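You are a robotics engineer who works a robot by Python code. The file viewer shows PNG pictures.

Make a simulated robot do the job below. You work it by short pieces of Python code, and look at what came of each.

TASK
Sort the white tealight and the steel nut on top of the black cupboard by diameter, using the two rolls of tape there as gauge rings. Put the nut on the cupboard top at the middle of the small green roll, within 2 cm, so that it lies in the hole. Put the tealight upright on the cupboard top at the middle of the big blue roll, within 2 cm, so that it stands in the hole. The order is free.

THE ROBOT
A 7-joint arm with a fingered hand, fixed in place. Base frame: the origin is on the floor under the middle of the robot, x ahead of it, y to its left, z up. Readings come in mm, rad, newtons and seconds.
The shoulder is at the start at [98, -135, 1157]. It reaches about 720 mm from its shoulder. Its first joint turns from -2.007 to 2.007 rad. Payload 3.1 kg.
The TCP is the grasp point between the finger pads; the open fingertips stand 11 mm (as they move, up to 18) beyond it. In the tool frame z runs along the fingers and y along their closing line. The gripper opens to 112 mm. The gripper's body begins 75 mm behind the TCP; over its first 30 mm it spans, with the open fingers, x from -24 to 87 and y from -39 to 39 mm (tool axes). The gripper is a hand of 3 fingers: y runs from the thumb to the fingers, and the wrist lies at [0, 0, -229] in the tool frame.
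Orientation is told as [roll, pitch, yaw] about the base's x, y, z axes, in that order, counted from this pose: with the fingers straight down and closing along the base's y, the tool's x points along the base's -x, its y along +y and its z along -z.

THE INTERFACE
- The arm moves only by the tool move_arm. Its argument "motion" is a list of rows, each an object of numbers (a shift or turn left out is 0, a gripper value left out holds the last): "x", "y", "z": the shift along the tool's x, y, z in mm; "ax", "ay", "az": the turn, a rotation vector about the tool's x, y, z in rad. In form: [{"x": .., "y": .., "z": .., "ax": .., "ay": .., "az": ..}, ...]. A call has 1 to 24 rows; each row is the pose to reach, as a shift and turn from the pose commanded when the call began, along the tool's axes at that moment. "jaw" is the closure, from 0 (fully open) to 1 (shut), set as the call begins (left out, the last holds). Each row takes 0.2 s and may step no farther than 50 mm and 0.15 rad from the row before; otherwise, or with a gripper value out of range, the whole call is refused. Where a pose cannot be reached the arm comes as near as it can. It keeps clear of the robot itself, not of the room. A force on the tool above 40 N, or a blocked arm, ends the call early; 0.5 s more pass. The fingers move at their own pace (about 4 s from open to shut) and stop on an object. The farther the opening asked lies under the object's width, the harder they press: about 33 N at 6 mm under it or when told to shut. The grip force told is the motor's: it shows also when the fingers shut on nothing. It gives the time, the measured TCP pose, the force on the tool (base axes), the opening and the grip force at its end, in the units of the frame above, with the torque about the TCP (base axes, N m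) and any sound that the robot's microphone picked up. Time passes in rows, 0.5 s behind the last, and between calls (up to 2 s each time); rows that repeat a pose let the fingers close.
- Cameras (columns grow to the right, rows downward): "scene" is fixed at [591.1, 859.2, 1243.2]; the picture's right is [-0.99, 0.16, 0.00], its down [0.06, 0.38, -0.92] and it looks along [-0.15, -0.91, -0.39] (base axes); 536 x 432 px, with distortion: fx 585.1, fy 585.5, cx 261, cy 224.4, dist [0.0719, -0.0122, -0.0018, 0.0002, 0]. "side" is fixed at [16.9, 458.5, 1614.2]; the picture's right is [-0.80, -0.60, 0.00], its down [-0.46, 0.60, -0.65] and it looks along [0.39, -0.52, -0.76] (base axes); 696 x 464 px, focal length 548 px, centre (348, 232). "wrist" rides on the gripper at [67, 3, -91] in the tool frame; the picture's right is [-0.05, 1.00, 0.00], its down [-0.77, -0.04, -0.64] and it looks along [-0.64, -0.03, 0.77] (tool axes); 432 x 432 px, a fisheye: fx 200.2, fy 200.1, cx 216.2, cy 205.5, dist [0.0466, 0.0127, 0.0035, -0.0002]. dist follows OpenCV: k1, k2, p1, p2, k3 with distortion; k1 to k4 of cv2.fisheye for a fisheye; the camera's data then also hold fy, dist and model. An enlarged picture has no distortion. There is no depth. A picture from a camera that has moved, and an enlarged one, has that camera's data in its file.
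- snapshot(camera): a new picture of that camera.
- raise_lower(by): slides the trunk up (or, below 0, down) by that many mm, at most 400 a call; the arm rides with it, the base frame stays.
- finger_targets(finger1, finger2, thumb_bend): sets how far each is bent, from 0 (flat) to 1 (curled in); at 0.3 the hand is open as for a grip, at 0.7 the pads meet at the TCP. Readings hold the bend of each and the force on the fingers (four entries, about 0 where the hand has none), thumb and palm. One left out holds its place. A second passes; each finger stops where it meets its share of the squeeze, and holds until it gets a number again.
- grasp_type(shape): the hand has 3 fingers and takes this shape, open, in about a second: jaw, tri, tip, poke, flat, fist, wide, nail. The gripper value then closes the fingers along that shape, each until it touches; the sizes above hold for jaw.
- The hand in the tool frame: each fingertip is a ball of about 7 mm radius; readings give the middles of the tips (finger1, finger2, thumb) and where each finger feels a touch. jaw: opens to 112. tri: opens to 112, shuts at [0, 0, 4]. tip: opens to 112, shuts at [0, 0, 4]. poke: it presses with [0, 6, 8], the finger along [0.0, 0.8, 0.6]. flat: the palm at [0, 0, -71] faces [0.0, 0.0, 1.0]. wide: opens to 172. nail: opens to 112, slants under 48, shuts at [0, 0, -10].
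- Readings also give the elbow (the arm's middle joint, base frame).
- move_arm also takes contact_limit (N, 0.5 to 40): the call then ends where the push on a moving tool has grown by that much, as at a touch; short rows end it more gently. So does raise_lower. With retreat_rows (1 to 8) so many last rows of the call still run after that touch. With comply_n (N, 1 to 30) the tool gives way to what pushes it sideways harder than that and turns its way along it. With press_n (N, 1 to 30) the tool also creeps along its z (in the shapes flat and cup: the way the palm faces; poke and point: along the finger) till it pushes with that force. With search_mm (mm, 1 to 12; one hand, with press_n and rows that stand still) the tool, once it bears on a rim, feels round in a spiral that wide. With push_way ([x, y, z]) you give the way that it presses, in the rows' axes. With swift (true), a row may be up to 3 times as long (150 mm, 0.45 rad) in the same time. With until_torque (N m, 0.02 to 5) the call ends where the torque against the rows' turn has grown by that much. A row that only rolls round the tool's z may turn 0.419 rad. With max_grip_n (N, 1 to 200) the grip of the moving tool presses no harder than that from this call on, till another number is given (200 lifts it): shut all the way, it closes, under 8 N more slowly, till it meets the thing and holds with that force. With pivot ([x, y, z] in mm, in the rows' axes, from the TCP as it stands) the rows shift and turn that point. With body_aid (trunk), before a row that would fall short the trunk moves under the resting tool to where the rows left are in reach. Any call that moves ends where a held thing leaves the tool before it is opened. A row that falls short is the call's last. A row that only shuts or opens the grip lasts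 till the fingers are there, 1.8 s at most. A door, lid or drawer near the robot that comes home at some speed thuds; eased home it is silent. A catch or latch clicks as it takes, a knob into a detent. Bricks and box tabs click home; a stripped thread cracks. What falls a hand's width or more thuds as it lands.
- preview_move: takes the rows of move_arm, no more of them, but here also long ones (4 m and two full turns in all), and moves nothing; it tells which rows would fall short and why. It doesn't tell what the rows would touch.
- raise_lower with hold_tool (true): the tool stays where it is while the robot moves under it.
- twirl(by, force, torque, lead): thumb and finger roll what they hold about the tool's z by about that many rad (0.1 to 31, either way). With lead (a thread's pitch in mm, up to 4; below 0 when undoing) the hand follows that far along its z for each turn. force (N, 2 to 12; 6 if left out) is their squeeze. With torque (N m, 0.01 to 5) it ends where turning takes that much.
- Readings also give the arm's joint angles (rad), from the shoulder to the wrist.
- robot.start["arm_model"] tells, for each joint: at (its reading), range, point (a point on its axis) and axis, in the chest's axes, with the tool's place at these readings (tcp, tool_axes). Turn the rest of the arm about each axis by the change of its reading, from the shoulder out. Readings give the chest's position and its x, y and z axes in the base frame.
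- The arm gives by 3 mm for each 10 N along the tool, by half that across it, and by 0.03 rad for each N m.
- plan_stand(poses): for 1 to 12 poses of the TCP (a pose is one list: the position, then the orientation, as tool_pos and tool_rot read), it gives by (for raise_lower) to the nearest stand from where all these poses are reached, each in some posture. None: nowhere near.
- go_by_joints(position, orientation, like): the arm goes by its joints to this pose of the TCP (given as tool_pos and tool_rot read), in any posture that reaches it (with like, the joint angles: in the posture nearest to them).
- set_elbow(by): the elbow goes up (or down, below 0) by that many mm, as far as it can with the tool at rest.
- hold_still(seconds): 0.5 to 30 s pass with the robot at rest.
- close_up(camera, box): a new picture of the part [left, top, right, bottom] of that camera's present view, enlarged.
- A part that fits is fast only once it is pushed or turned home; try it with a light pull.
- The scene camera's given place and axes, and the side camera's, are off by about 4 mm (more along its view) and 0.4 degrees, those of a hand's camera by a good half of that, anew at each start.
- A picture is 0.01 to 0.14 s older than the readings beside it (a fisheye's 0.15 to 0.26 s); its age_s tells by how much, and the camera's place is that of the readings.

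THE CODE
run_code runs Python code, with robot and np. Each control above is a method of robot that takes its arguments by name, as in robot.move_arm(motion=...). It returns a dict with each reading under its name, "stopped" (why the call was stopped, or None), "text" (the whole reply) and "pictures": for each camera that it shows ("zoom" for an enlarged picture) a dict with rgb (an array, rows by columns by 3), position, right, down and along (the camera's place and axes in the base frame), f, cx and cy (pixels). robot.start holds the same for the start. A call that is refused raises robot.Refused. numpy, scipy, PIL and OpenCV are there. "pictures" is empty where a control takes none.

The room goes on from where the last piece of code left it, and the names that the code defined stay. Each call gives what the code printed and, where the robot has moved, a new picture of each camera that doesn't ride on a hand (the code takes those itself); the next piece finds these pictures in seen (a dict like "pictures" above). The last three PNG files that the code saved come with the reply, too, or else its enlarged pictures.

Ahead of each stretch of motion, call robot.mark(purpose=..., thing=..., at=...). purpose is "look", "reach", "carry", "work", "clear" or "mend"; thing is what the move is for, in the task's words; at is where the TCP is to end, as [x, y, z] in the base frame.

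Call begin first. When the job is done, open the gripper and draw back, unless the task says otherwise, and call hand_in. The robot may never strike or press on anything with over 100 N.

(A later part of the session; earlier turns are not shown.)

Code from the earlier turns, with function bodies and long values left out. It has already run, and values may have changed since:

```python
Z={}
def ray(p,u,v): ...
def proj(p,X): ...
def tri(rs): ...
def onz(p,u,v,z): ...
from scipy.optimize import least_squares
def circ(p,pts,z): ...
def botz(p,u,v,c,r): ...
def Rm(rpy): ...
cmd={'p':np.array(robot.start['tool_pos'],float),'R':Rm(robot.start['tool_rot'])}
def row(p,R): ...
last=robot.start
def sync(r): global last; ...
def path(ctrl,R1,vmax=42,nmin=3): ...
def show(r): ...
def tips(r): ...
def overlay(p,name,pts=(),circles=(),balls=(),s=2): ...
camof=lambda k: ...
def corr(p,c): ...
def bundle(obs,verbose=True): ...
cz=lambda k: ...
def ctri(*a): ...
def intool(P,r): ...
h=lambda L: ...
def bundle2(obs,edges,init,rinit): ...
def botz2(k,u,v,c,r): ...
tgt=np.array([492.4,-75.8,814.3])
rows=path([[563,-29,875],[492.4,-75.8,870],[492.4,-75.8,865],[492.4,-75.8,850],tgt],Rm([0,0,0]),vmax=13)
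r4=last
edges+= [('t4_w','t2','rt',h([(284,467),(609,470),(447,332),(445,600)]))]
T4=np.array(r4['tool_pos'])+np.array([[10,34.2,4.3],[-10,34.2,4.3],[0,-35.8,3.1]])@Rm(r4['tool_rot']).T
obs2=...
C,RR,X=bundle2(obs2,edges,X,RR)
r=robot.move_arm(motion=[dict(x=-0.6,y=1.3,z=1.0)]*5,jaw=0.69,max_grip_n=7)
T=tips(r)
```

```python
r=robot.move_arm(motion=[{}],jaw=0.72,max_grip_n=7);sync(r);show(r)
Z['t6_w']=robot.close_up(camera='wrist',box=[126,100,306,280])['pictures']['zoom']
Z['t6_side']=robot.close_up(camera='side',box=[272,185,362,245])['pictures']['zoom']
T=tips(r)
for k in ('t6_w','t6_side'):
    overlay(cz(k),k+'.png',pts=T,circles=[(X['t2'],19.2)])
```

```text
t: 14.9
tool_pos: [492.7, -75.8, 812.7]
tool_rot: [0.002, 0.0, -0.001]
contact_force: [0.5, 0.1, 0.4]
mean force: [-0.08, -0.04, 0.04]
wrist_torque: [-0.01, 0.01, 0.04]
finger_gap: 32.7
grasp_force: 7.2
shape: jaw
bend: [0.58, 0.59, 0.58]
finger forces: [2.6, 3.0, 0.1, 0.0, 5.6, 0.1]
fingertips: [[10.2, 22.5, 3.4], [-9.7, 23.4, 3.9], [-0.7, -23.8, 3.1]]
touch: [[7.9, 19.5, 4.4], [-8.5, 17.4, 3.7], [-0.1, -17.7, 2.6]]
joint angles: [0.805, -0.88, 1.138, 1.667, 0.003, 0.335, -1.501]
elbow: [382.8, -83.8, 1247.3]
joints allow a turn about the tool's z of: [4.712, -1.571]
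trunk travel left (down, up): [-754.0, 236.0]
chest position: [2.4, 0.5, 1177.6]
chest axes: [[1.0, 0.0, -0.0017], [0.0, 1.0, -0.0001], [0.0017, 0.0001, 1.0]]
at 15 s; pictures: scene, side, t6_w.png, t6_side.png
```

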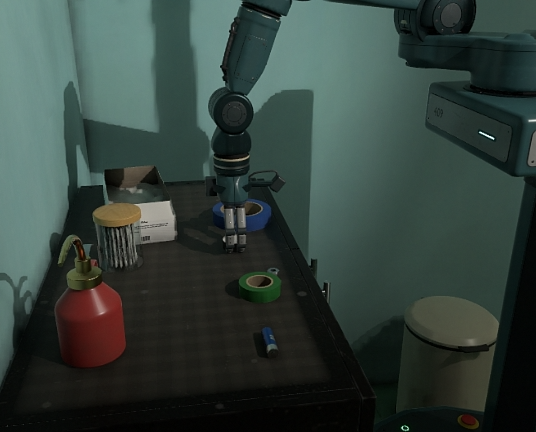

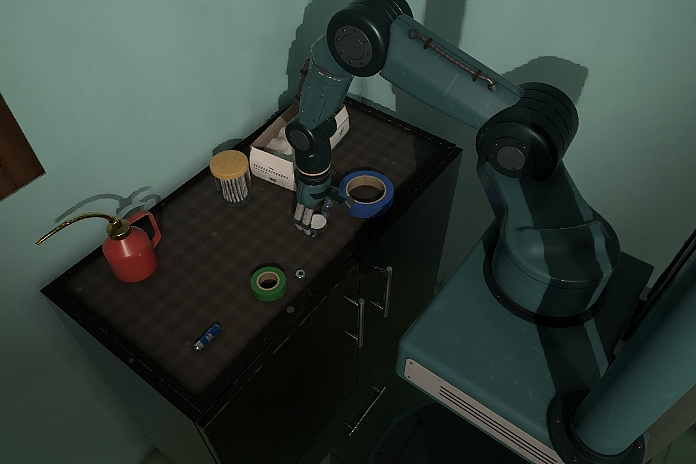

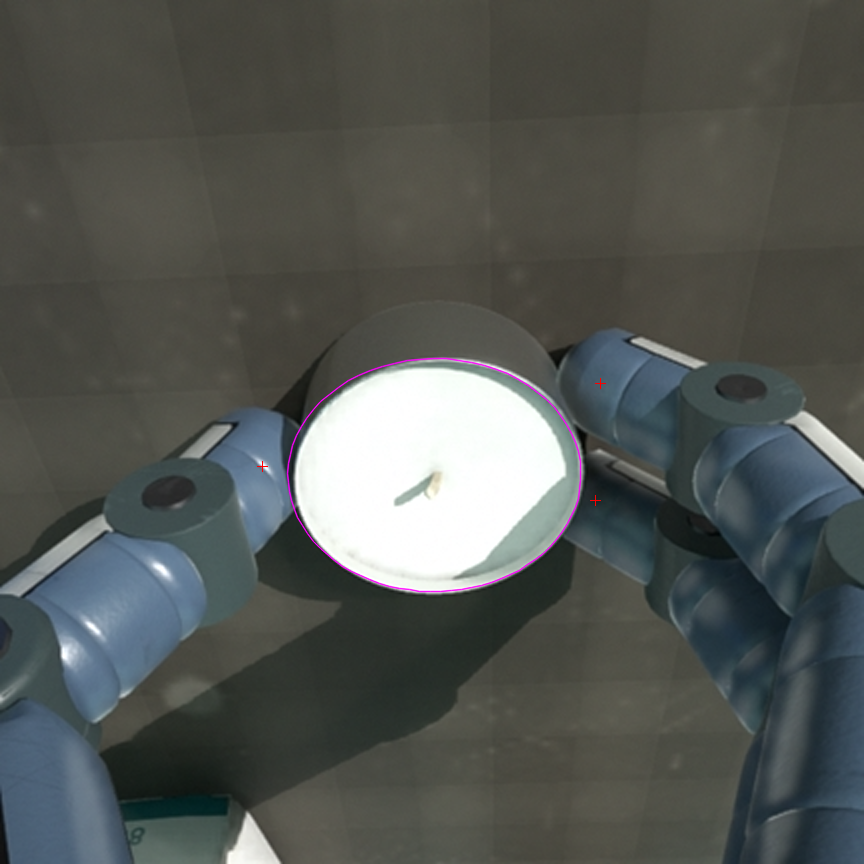

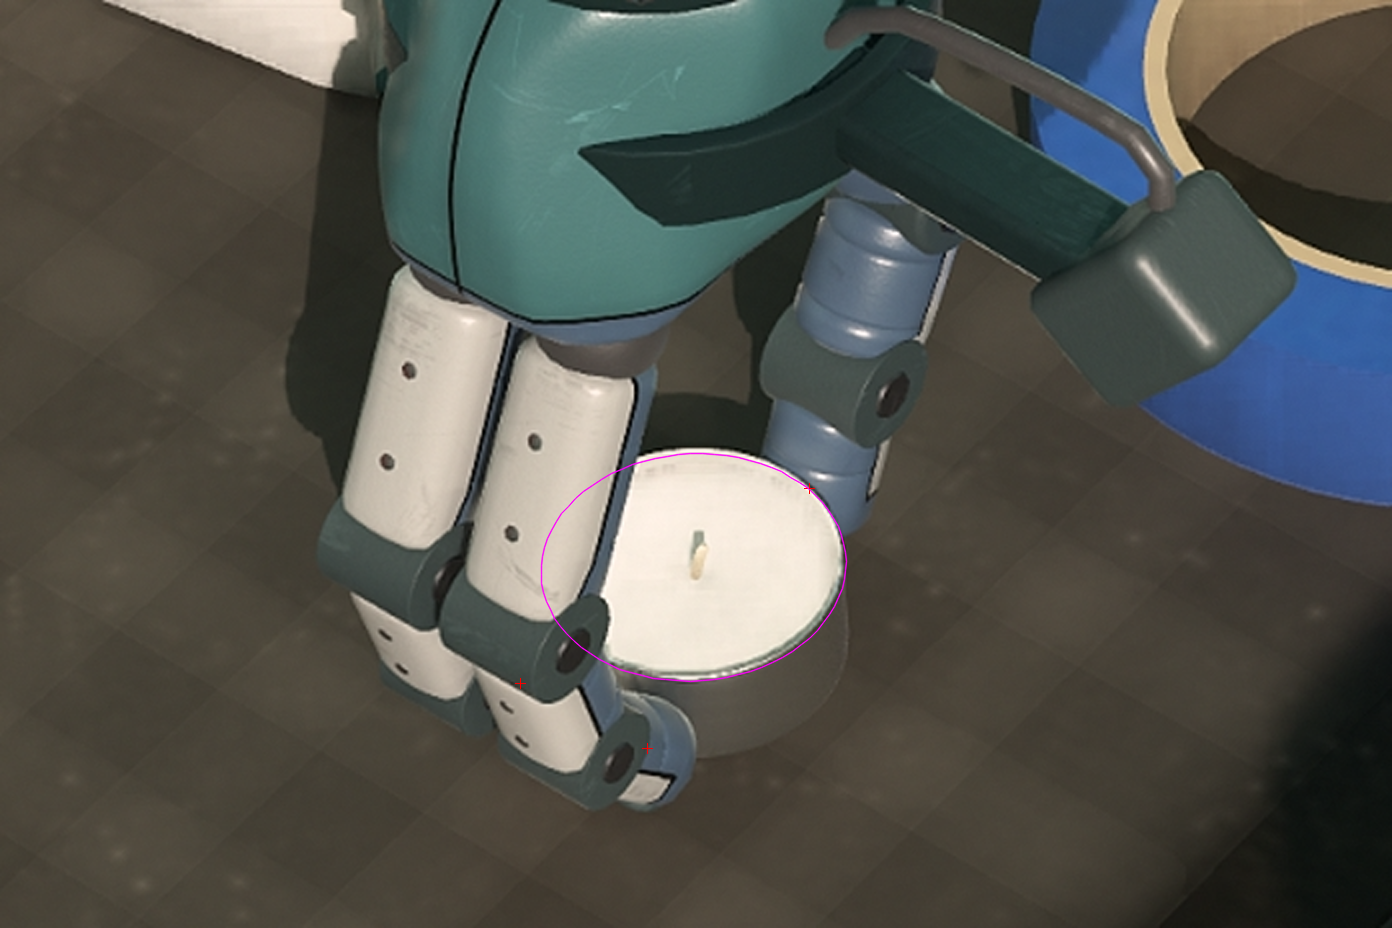

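```python
r6=last
def onx(k,u,v,x,r):
    o,d=ray(cz(k),u,v);R=Rm(r['tool_rot']);o=R.T@(o-r['tool_pos']);d=R.T@d;return o+d*(x-o[0])/d[0]
for n,a,x in [('k3',[('t6_w',741/2,389/2),('t6_side',620/2,763/2)],17.2),('th3',[('t6_w',169/2,492/2),('t6_side',893/2,395/2)],8.5)]:
    P,e=ctri(*a);print(n,intool(P,r6),e,onx(*a[0],x,r6))
k3=onx('t6_w',741/2,389/2,17.2,r6);th3=onx('t6_w',169/2,492/2,8.5,r6)
def clearance(ztcp,cy,op):
    # distance of finger capsules to the roll; roll centre at tool y=cy
    m=1e9
    for a,b,rad in [(np.array([10,23.2+op/2,4.2]),np.array([10,k3[1]+op*.38,k3[2]]),7.3),(np.array([0,-24.9-op/2,3.1]),np.array([0,th3[1]-op*.38,th3[2]]),8.2)]:
        for t in np.linspace(0,1,30):
            p=a+(b-a)*t;rr=np.hypot(p[0],p[1]-cy);z=ztcp-p[2]
            d=np.hypot(max(37.7-rr,0),max(z-825.3,0));m=min(m,d-rad)
    return m
for z in (813,816,818,820,822,824,826):
    out=[]
    for op in (0,3,5):
        cs=np.arange(-5,8,.25);v=[clearance(z,c,op) for c in cs];out.append((op,float(cs[np.argmax(v)]),round(float(max(v)),1)))
    print(z,out)
```

```text
k3 [ 17.1  35.3 -10.5] [0.1, 0.1] [ 17.2  35.4 -10.5]
th3 [  8.  -30.7 -13.8] [0.3, 0.3] [  8.5 -30.4 -14. ]
813 [(0, 3.0, -3.6), (3, 3.0, -4.7), (5, 3.0, -5.4)]
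816 [(0, 3.25, -3.1), (3, 3.25, -4.1), (5, 3.25, -4.8)]
818 [(0, 3.25, -2.3), (3, 3.0, -3.2), (5, 2.75, -4.0)]
820 [(0, 2.75, -1.3), (3, 2.5, -2.4), (5, 2.5, -3.0)]
822 [(0, 2.5, -0.3), (3, 2.25, -1.4), (5, 2.0, -2.1)]
824 [(0, 2.0, 0.6), (3, 1.75, -0.5), (5, 1.75, -1.2)]
826 [(0, 1.75, 1.6), (3, 1.5, 0.5), (5, 1.25, -0.3)]
at 15 s; pictures: none, as the robot has not moved
```

```python
bx,by=462.4,-199.3
robot.mark(purpose='carry',thing='white tealight',at=[bx,by,825])
rows=path([[492.7,-75.8,875],[480,-125,875],[bx,by,885],[bx,by,875],[bx,by,834]],Rm([0,0,0]),vmax=22)
for i,q in enumerate(rows): print(i,cmd['p']+cmd['R']@np.array([q['x'],q['y'],q['z']]))
r=robot.move_arm(motion=rows);sync(r);show(r)
Z['t7_w']=robot.close_up(camera='wrist',box=[106,70,326,290])['pictures']['zoom']
Z['t7_side']=robot.close_up(camera='side',box=[321,160,411,220])['pictures']['zoom']
Z['t7_scene']=robot.close_up(camera='scene',box=[197,168,287,240])['pictures']['zoom']
T=tips(r)
for k in ('t7_w','t7_side','t7_scene'):
    overlay(cz(k),k+'.png',pts=T,circles=[(X['b'],37.7)])
```

```text
0 [492.7 -75.9 815.9]
1 [492.5 -76.7 824.8]
2 [491.6 -80.2 837.8]
3 [489.2 -89.6 851.9]
4 [ 485.3 -105.4  863.1]
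5 [ 480.5 -124.8  870.3]
6 [ 475.3 -145.7  874.3]
7 [ 470.3 -166.5  875. ]
8 [ 465.8 -185.3  871.2]
9 [ 463.  -196.8  859.4]
10 [ 462.4 -199.1  846.1]
11 [ 462.4 -199.3  837.2]
12 [ 462.4 -199.3  834. ]
t: 18.4
tool_pos: [464.1, -196.2, 834.5]
tool_rot: [-0.005, 0.002, 0.002]
contact_force: [-0.9, 0.3, 1.3]
wrist_torque: [-0.01, 0.0, -0.01]
finger_gap: 32.5
grasp_force: 6.7
shape: jaw
bend: [0.58, 0.59, 0.58]
finger forces: [2.8, 3.0, 0.0, 0.0, 5.8, 0.1]
fingertips: [[10.2, 22.5, 3.4], [-9.7, 23.4, 3.9], [-0.7, -23.8, 3.1]]
touch: [[8.0, 17.1, 4.1], [-8.3, 18.2, 3.9], [0.3, -18.1, 2.9]]
joint angles: [1.026, -0.803, 1.059, 1.695, -0.016, 0.387, -1.782]
elbow: [347.3, -170.1, 1260.3]
joints allow a turn about the tool's z of: [5.061, -1.222]
trunk travel left (down, up): [-754.0, 236.0]
chest position: [1.8, -0.5, 1176.2]
chest axes: [[1.0, 0.0, -0.0014], [0.0, 1.0, 0.0005], [0.0014, -0.0005, 1.0]]
at 18 s; pictures: scene, side, t7_w.png, t7_side.png, t7_scene.png
```

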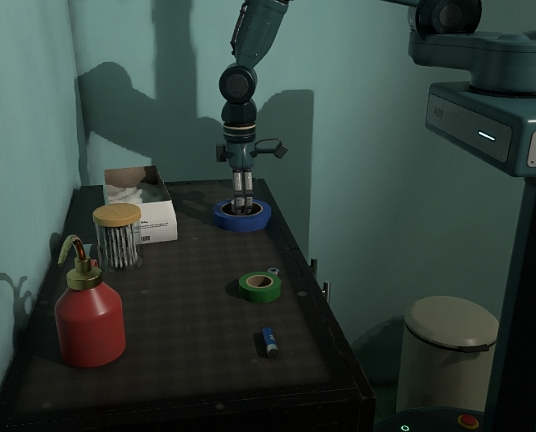

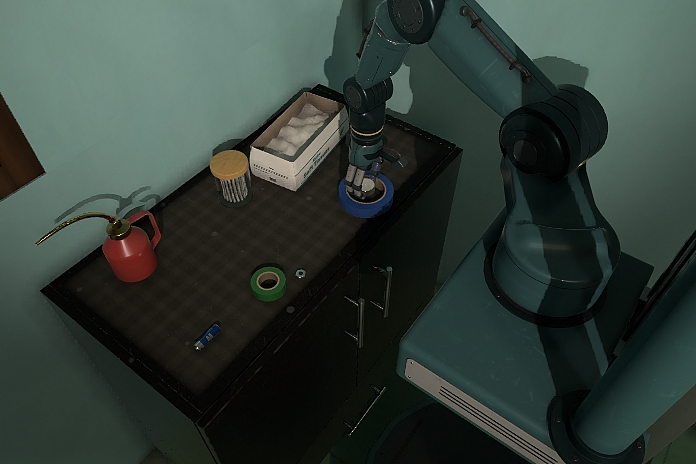

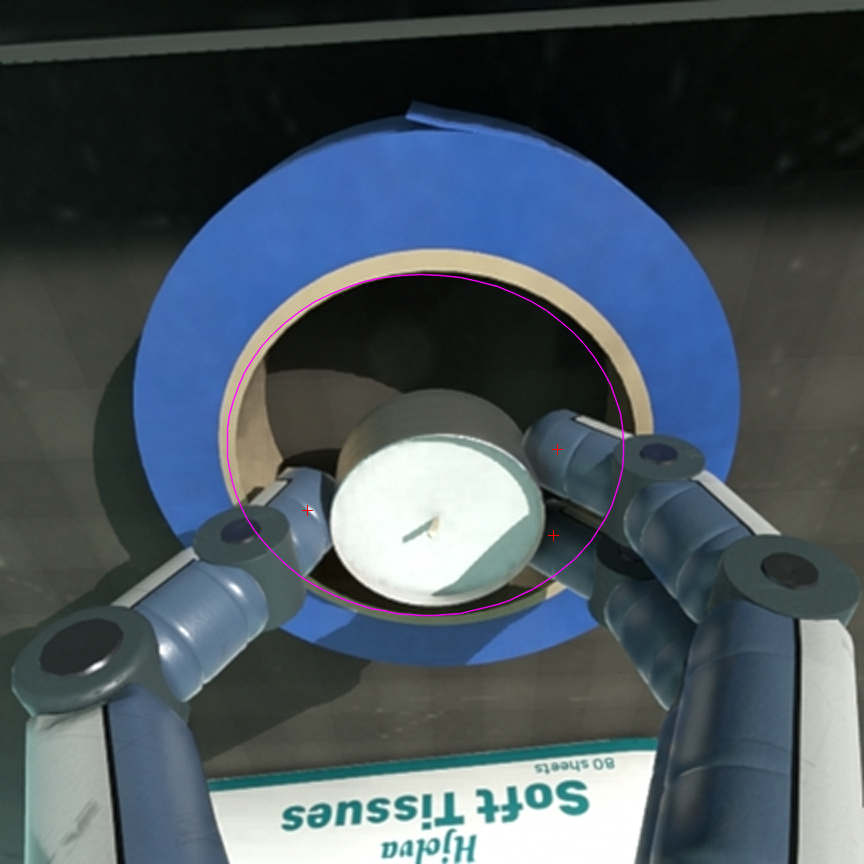

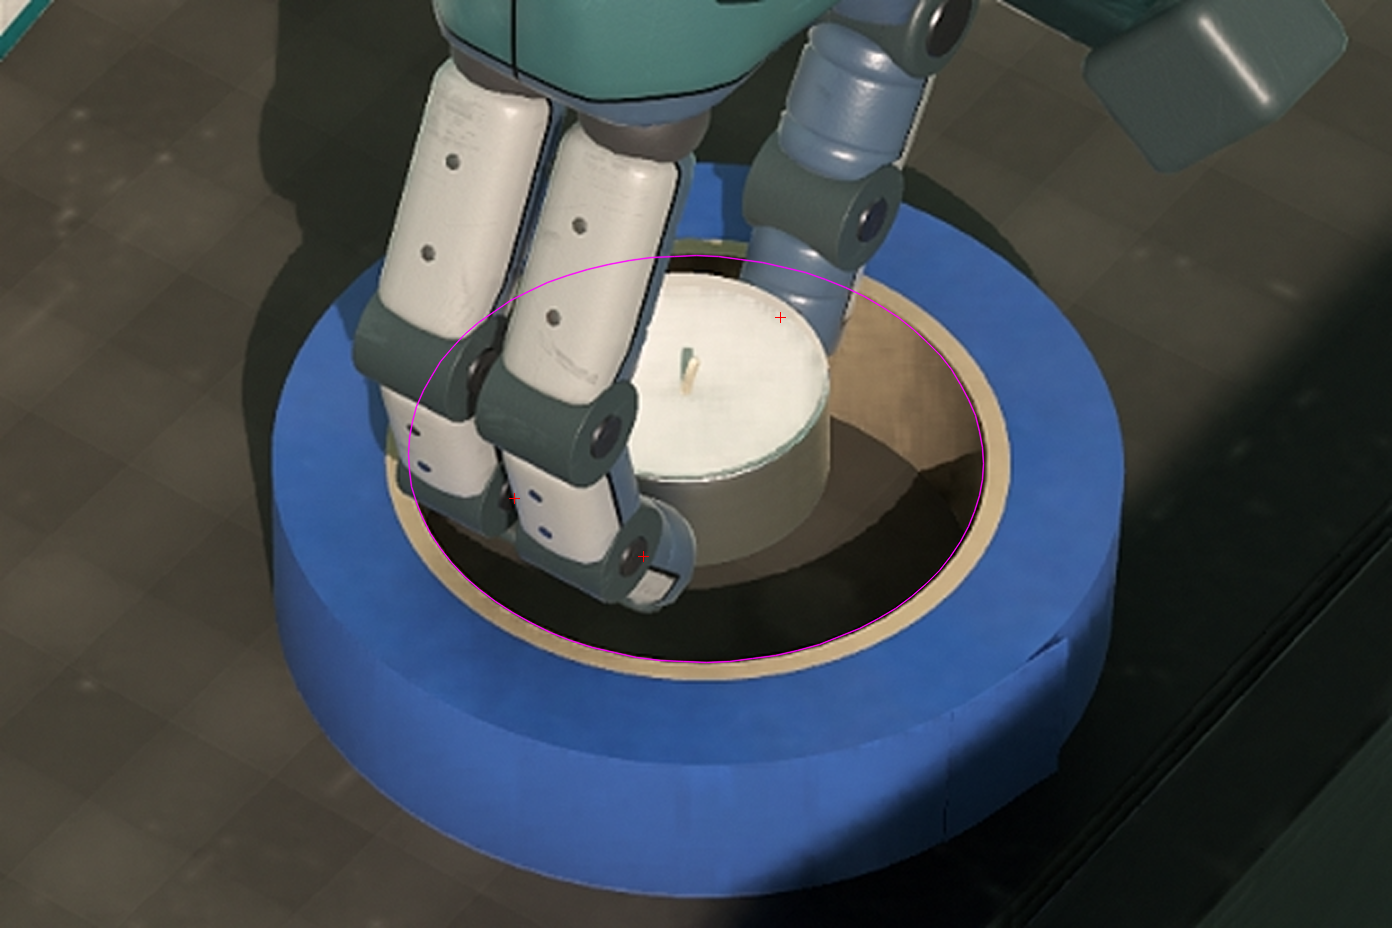

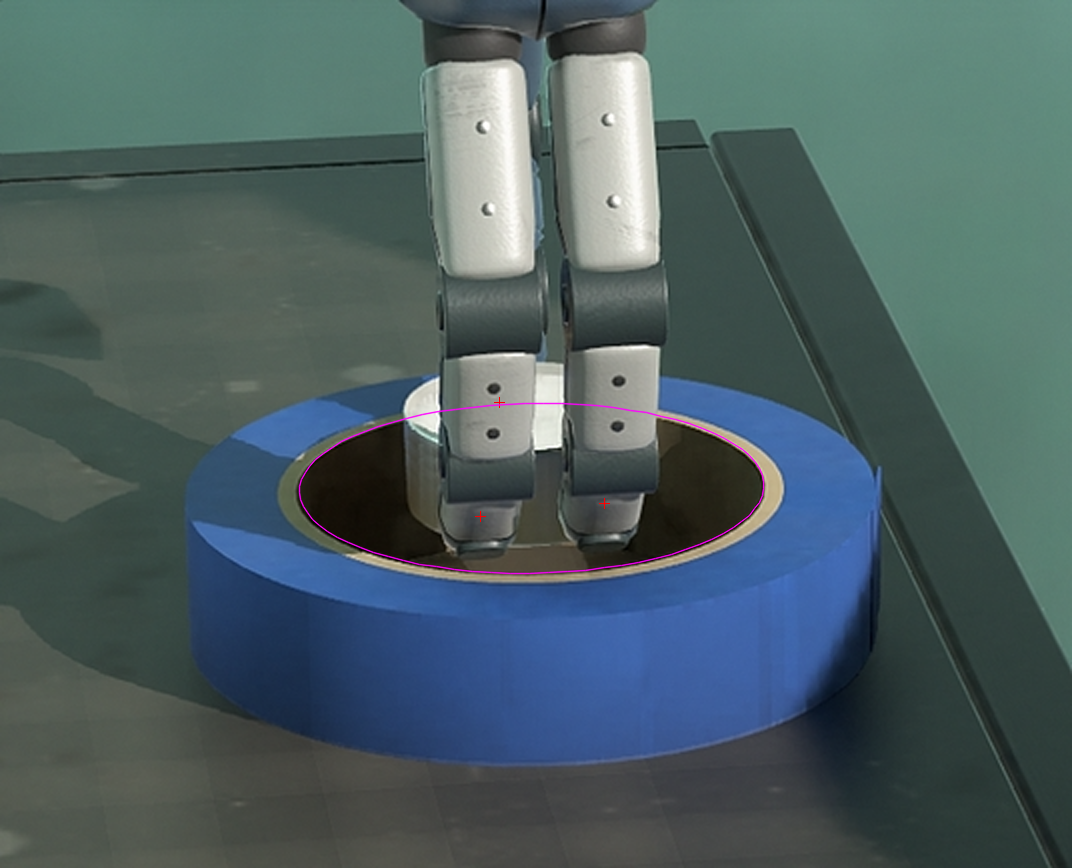

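```python
r7=last
def fitcircle3(k,sets,c0):
    p=cz(k)
    def res(c):
        return np.concatenate([[np.linalg.norm(onz(p,u,v,c[2])[:2]-c[:2])-rad for u,v in pts] for pts,rad in sets])
    s=least_squares(res,c0);return s.x,s.fun
sets=[(h([(435,271),(235,440),(636,425),(430,613),(300,315),(560,310)]),37.7),(h([(133,400),(739,400),(430,666),(200,230),(660,218)]),56.0)]
c,e=fitcircle3('t7_w',sets,X['b']);print(c,e,intool(c,r7))
print(circ(cz('t7_w'),sets[0][0],825.3),circ(cz('t7_w'),sets[1][0],825.3))
# hand shift as the side camera sees it
for a,b in [((620,763),(634,555)),((893,395),(872,217)),((697,577),(688,392))]:
    zt={620:-10.5,893:-13.9,697:-1.2}[a[0]]
    print(onz(cz('t7_side'),b[0]/2,b[1]/2,834.3-zt)-onz(cz('t6_side'),a[0]/2,a[1]/2,812.7-zt)+r6['tool_pos'])
```

```text
[ 462.2 -195.7  825.6] [ 0.   0.2  0.4 -0.4  0.2 -0.1 -0.1 -0.1  0.3 -0.2 -0.2] [1.9 0.5 8.9]
[ 462.2 -195.7   37.8] [ 462.7 -195.7   56.2]
[ 464.3 -197.3  834.3]
[ 464.5 -197.4  834.3]
[ 464.1 -197.6  834.3]
at 18 s; pictures: none, as the robot has not moved
```

```python
robot.mark(purpose='carry',thing='white tealight',at=[462.3,-197.8,824.5])
r=robot.move_arm(motion=[dict(x=1.2,y=-0.9,z=3.5),dict(x=1.8,y=-1.3,z=7),dict(x=1.8,y=-1.3,z=9),dict(x=1.8,y=-1.3,z=10)],contact_limit=2.5);sync(r);show(r)
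Z['t8_w']=robot.close_up(camera='wrist',box=[106,70,326,290])['pictures']['zoom']
Z['t8_side']=robot.close_up(camera='side',box=[321,160,411,220])['pictures']['zoom']
T=tips(r)
for k in ('t8_w','t8_side'):
    overlay(cz(k),k+'.png',pts=T,circles=[(X['b'],37.7)])
```

```text
t: 19.6
tool_pos: [461.5, -199.3, 824.1]
tool_rot: [-0.005, 0.002, 0.002]
contact_force: [-0.4, -0.2, -0.3]
wrist_torque: [0.01, 0.02, 0.01]
finger_gap: 32.9
grasp_force: 7.1
shape: jaw
bend: [0.58, 0.59, 0.58]
finger forces: [2.5, 3.6, 0.0, 0.1, 5.9, 0.0]
fingertips: [[10.2, 22.5, 3.4], [-9.8, 22.3, 4.3], [-0.7, -23.8, 3.1]]
touch: [[8.4, 17.3, 3.8], [-7.8, 17.9, 3.8], [-0.1, -18.6, 2.7]]
joint angles: [1.026, -0.794, 1.096, 1.679, -0.016, 0.367, -1.792]
elbow: [350.5, -172.1, 1255.1]
joints allow a turn about the tool's z of: [5.061, -1.222]
trunk travel left (down, up): [-754.0, 236.0]
chest position: [1.8, -0.5, 1176.2]
chest axes: [[1.0, 0.0, -0.0014], [0.0, 1.0, 0.0005], [0.0014, -0.0005, 1.0]]
at 20 s; pictures: scene, side, t8_w.png, t8_side.png
```

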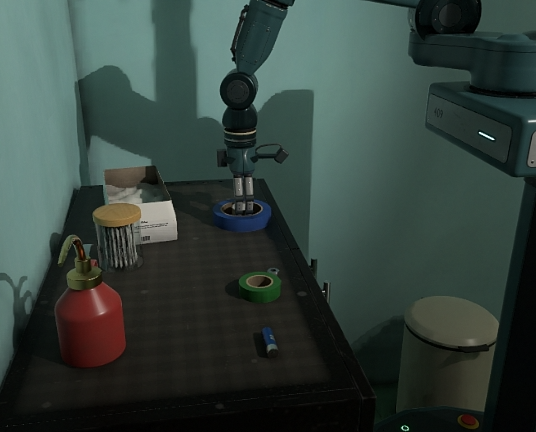

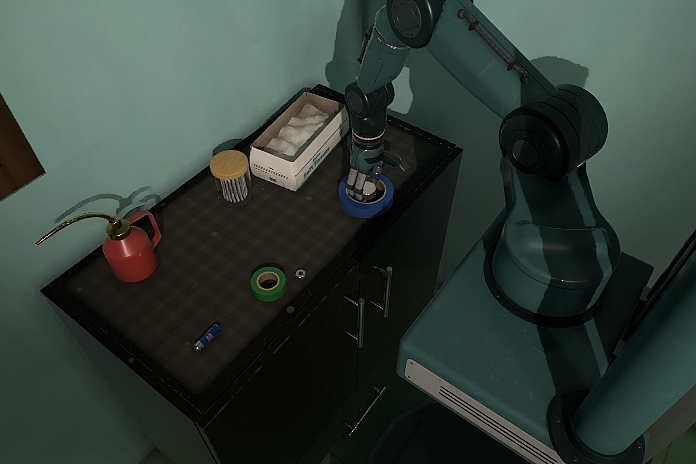

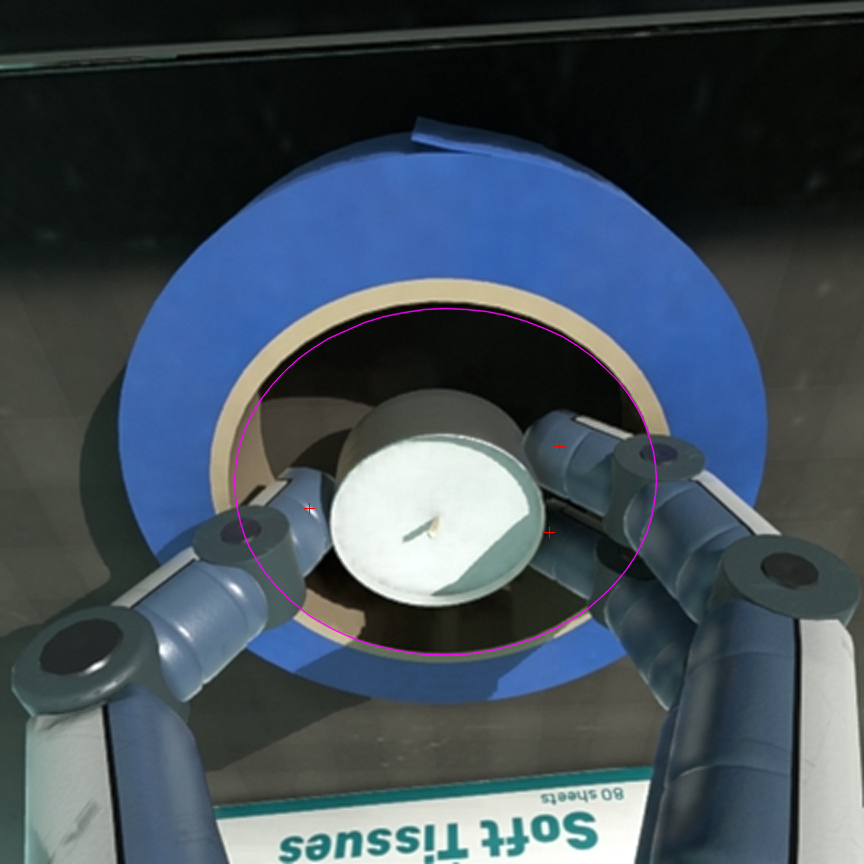

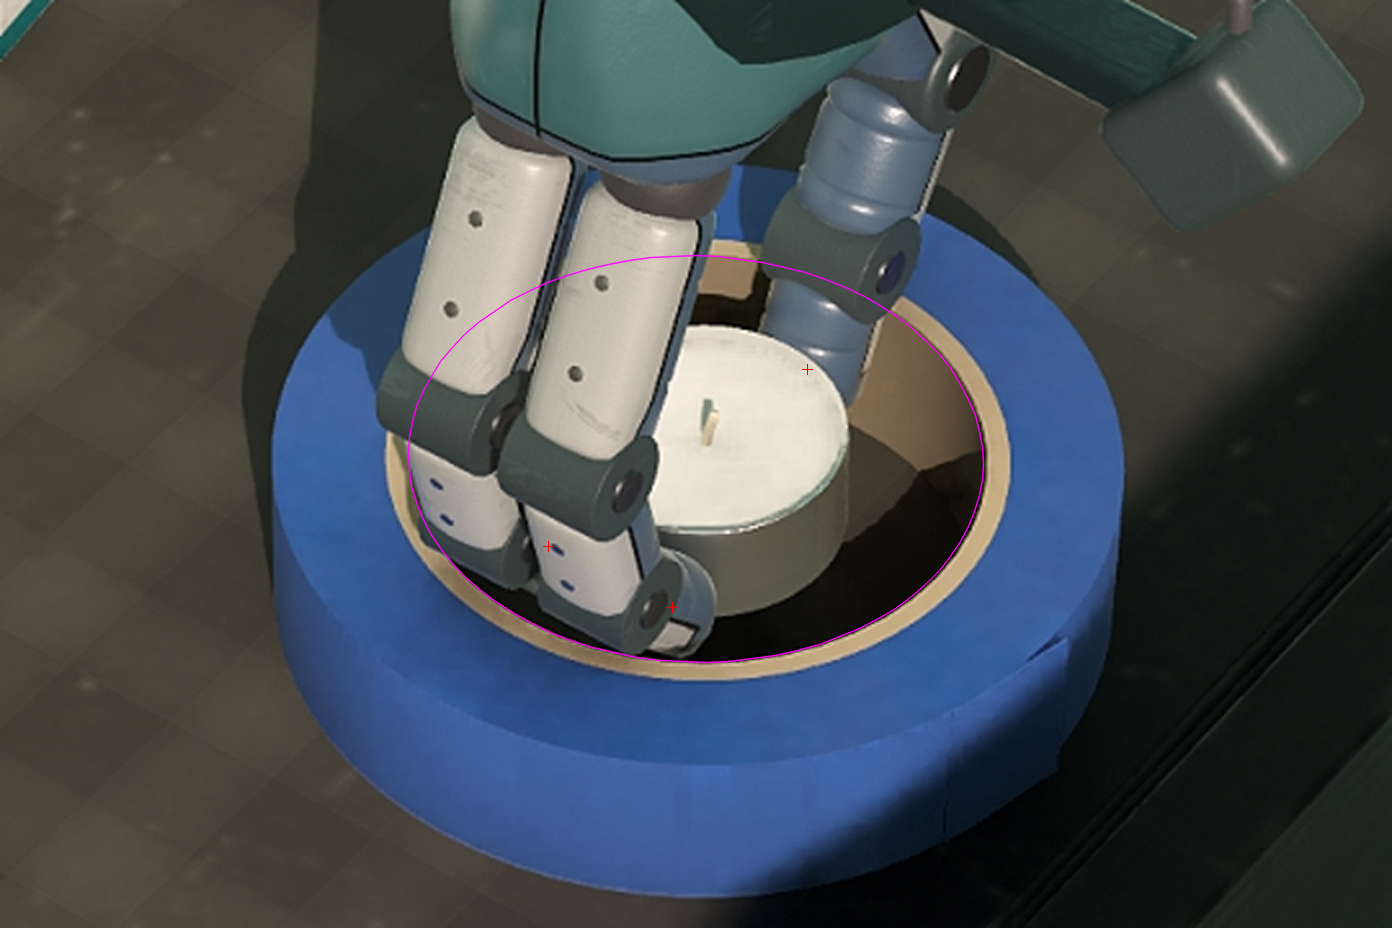

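```python
robot.mark(purpose='clear',thing='white tealight',at=[461.5,-199.3,824.1])
r=robot.move_arm(motion=[{}],jaw=0.68);sync(r);show(r)
Z['t9_w']=robot.close_up(camera='wrist',box=[106,70,326,290])['pictures']['zoom']
Z['t9_side']=robot.close_up(camera='side',box=[321,160,411,220])['pictures']['zoom']
T=tips(r)
for k in ('t9_w','t9_side'):
    overlay(cz(k),k+'.png',pts=T,circles=[(X['b'],37.7),([X['b'][0],X['b'][1],816.8],19.2)])
```

```text
t: 20.3
tool_pos: [461.5, -199.3, 824.1]
tool_rot: [-0.005, 0.002, 0.002]
contact_force: [0.3, -0.1, -0.1]
mean force: [0.05, 0.09, -0.43]
wrist_torque: [-0.01, 0.01, 0.01]
finger_gap: 35.2
grasp_force: 0.2
shape: jaw
bend: [0.57, 0.58, 0.57]
finger forces: [0.2, 0.2, 0.0, 0.0, 0.3, 0.1]
fingertips: [[9.9, 24.9, 4.5], [-10.1, 23.8, 5.3], [-0.2, -24.6, 3.0]]
joint angles: [1.026, -0.794, 1.096, 1.679, -0.016, 0.367, -1.792]
elbow: [350.5, -172.1, 1255.1]
joints allow a turn about the tool's z of: [5.061, -1.222]
trunk travel left (down, up): [-754.0, 236.0]
chest position: [1.8, -0.5, 1176.2]
chest axes: [[1.0, 0.0, -0.0014], [0.0, 1.0, 0.0005], [0.0014, -0.0005, 1.0]]
at 20 s; pictures: scene, side, t9_w.png, t9_side.png
```

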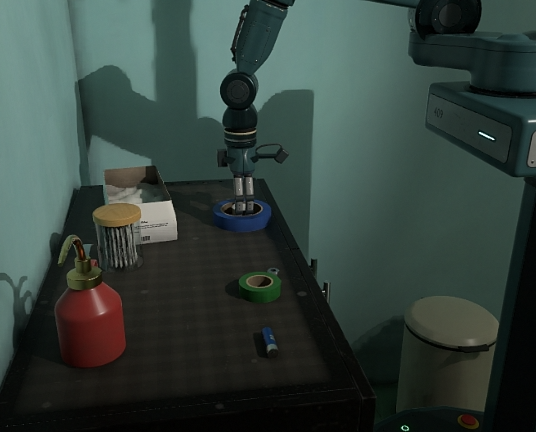

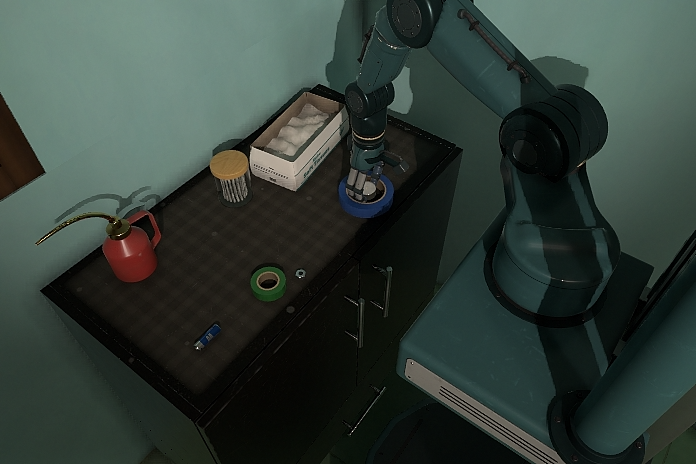

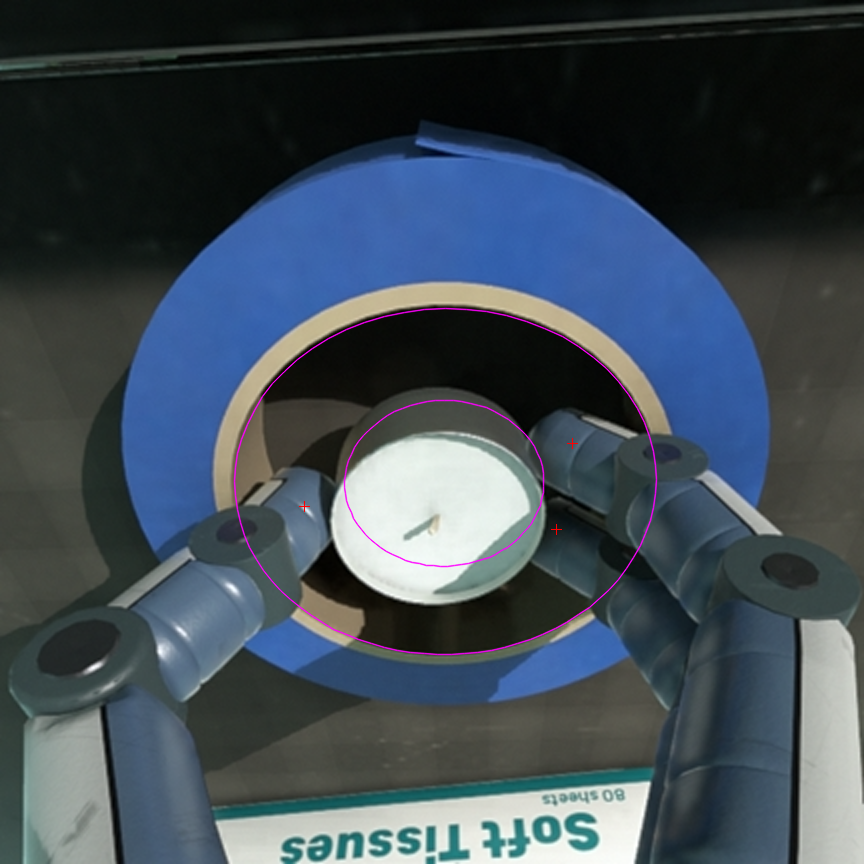

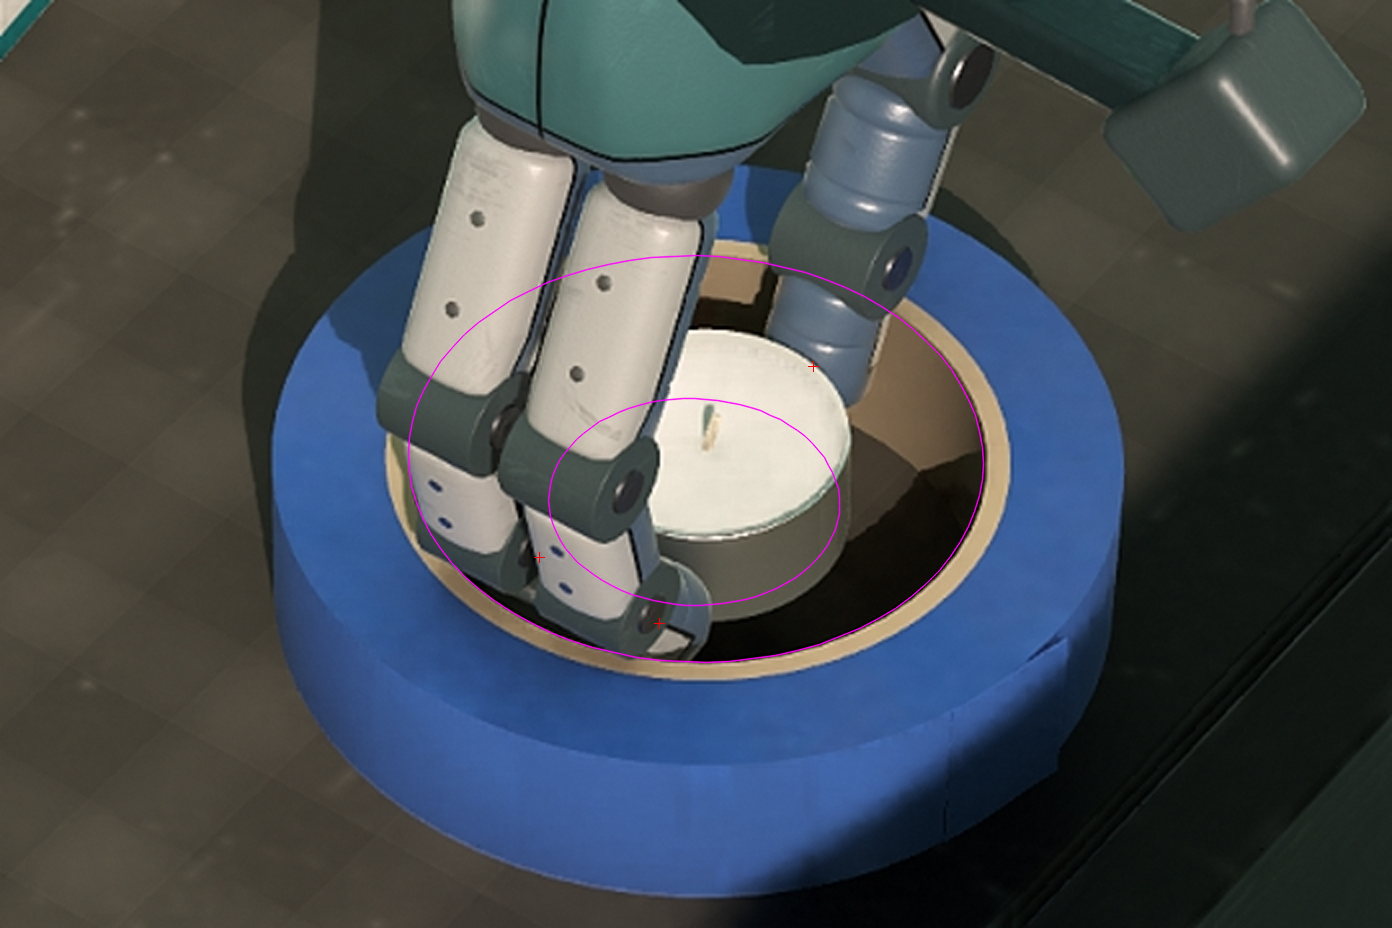

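```python
r=robot.move_arm(motion=[{}],jaw=0.652);sync(r);show(r)
Z['t9_w']=robot.close_up(camera='wrist',box=[106,70,326,290])['pictures']['zoom']
Z['t9_side']=robot.close_up(camera='side',box=[321,160,411,220])['pictures']['zoom']
T=tips(r)
for k in ('t9_w','t9_side'):
    overlay(cz(k),k+'.png',pts=T,circles=[(X['b'],37.7),([X['b'][0],X['b'][1],816.8],19.2)])
```

```text
t: 21.0
tool_pos: [461.5, -199.3, 824.2]
tool_rot: [-0.005, 0.002, 0.002]
contact_force: [-0.3, 0.8, -0.1]
mean force: [0.38, 0.2, -0.08]
wrist_torque: [0.01, 0.01, 0.03]
finger_gap: 37.7
grasp_force: 0.1
shape: jaw
bend: [0.56, 0.57, 0.56]
finger forces: [0.0, 0.0, 0.0, 0.0, 0.1, 0.0]
fingertips: [[10.3, 25.6, 4.3], [-10.2, 24.8, 5.3], [0.0, -26.0, 2.3]]
joint angles: [1.026, -0.794, 1.096, 1.679, -0.016, 0.367, -1.792]
elbow: [350.5, -172.1, 1255.1]
joints allow a turn about the tool's z of: [5.061, -1.222]
trunk travel left (down, up): [-754.0, 236.0]
chest position: [1.7, -0.5, 1176.2]
chest axes: [[1.0, 0.0, -0.0014], [0.0, 1.0, 0.0005], [0.0014, -0.0005, 1.0]]
at 21 s; pictures: scene, side, t9_w.png, t9_side.png
```

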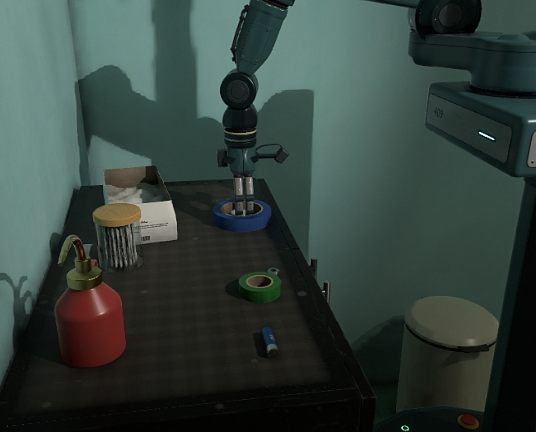

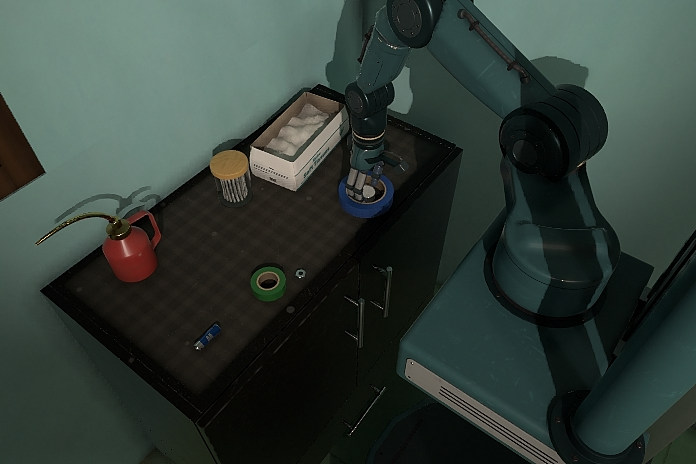

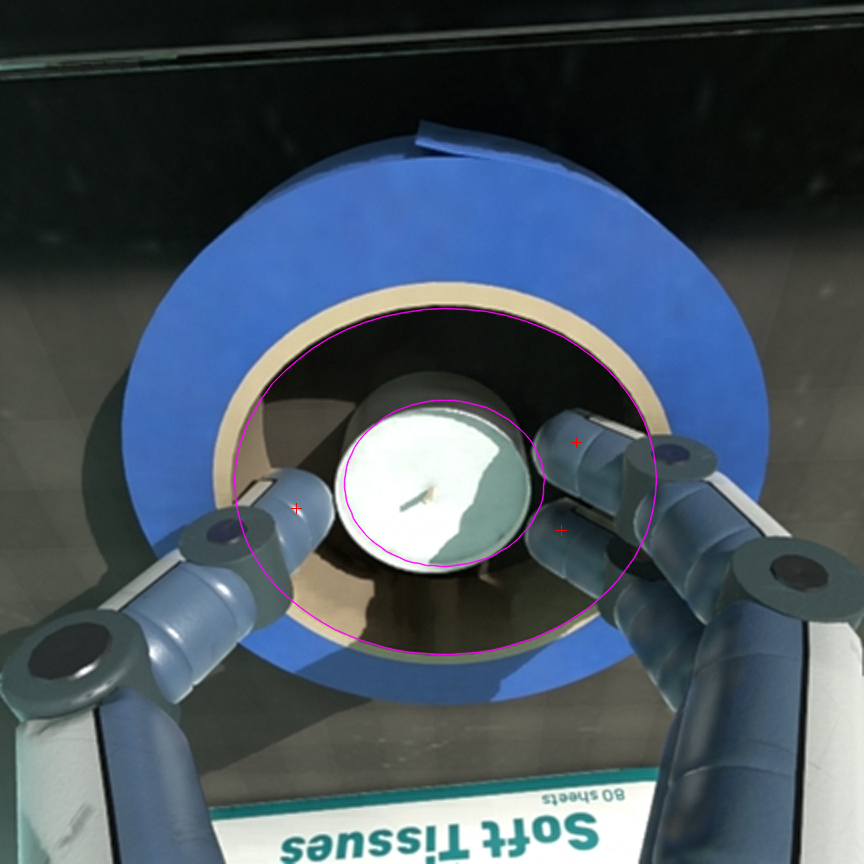

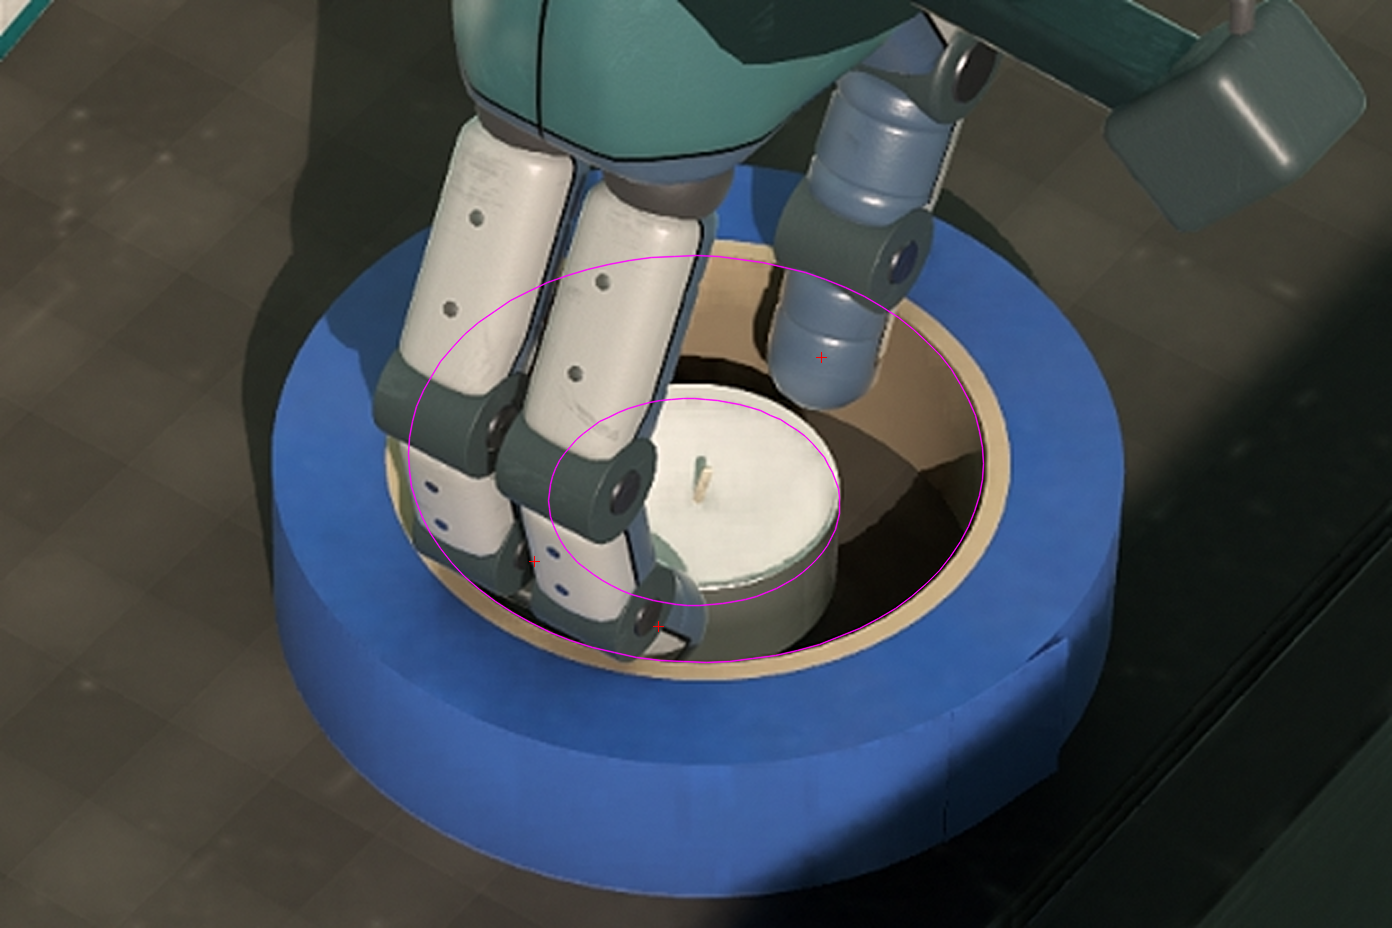

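```python
robot.mark(purpose='clear',thing='white tealight',at=[460,-190,872])
rows=path([[461.5,-199.3,855],[461.5,-199.3,864],[460,-190,872]],Rm([0,0,0]),vmax=16)
r=robot.move_arm(motion=rows);sync(r);show(r)
robot.mark(purpose='reach',thing='steel nut',at=[442,35,805])
r=robot.grasp_type(shape='nail');sync(r);show(r)
Z['n0_w']=robot.snapshot(camera='wrist')['pictures']['wrist']
overlay(cz('n0_w'),'n0_w.png',pts=tips(r))
```

```text
t: 22.5
tool_pos: [457.9, -188.2, 872.8]
tool_rot: [0.004, 0.001, 0.0]
contact_force: [-0.1, -0.6, -0.7]
wrist_torque: [0.01, -0.01, -0.05]
finger_gap: 38.3
grasp_force: 0.0
shape: jaw
bend: [0.56, 0.56, 0.56]
finger forces: [0.1, 0.0, 0.0, 0.1, 0.0, 0.0]
fingertips: [[10.3, 25.6, 4.3], [-9.9, 25.3, 5.1], [0.1, -26.5, 3.8]]
joint angles: [1.037, -0.833, 0.913, 1.792, 0.007, 0.436, -1.785]
elbow: [332.3, -163.7, 1291.4]
joints allow a turn about the tool's z of: [5.061, -1.222]
trunk travel left (down, up): [-754.0, 236.0]
chest position: [1.7, -0.5, 1176.2]
chest axes: [[1.0, 0.0, -0.0013], [0.0, 1.0, 0.0005], [0.0013, -0.0005, 1.0]]
t: 23.4
tool_pos: [457.9, -188.3, 872.7]
tool_rot: [0.004, 0.001, 0.0]
contact_force: [0.4, 0.0, -0.3]
wrist_torque: [-0.01, 0.0, 0.03]
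finger_gap: 111.3
grasp_force: 0.1
shape: nail
bend: [0.31, 0.31, 0.32]
finger forces: [0.0, 0.0, 0.1, 0.0, 0.0, 0.0]
fingertips: [[10.6, 62.2, 4.7], [-9.8, 61.8, 5.0], [0.2, -60.9, 3.8]]
joint angles: [1.037, -0.831, 0.913, 1.792, 0.007, 0.436, -1.785]
elbow: [332.3, -163.7, 1291.4]
trunk travel left (down, up): [-754.0, 236.0]
chest position: [1.7, -0.5, 1176.2]
chest axes: [[1.0, 0.0, -0.0013], [0.0, 1.0, 0.0005], [0.0013, -0.0005, 1.0]]
at 23 s; pictures: scene, side, n0_w.png
```

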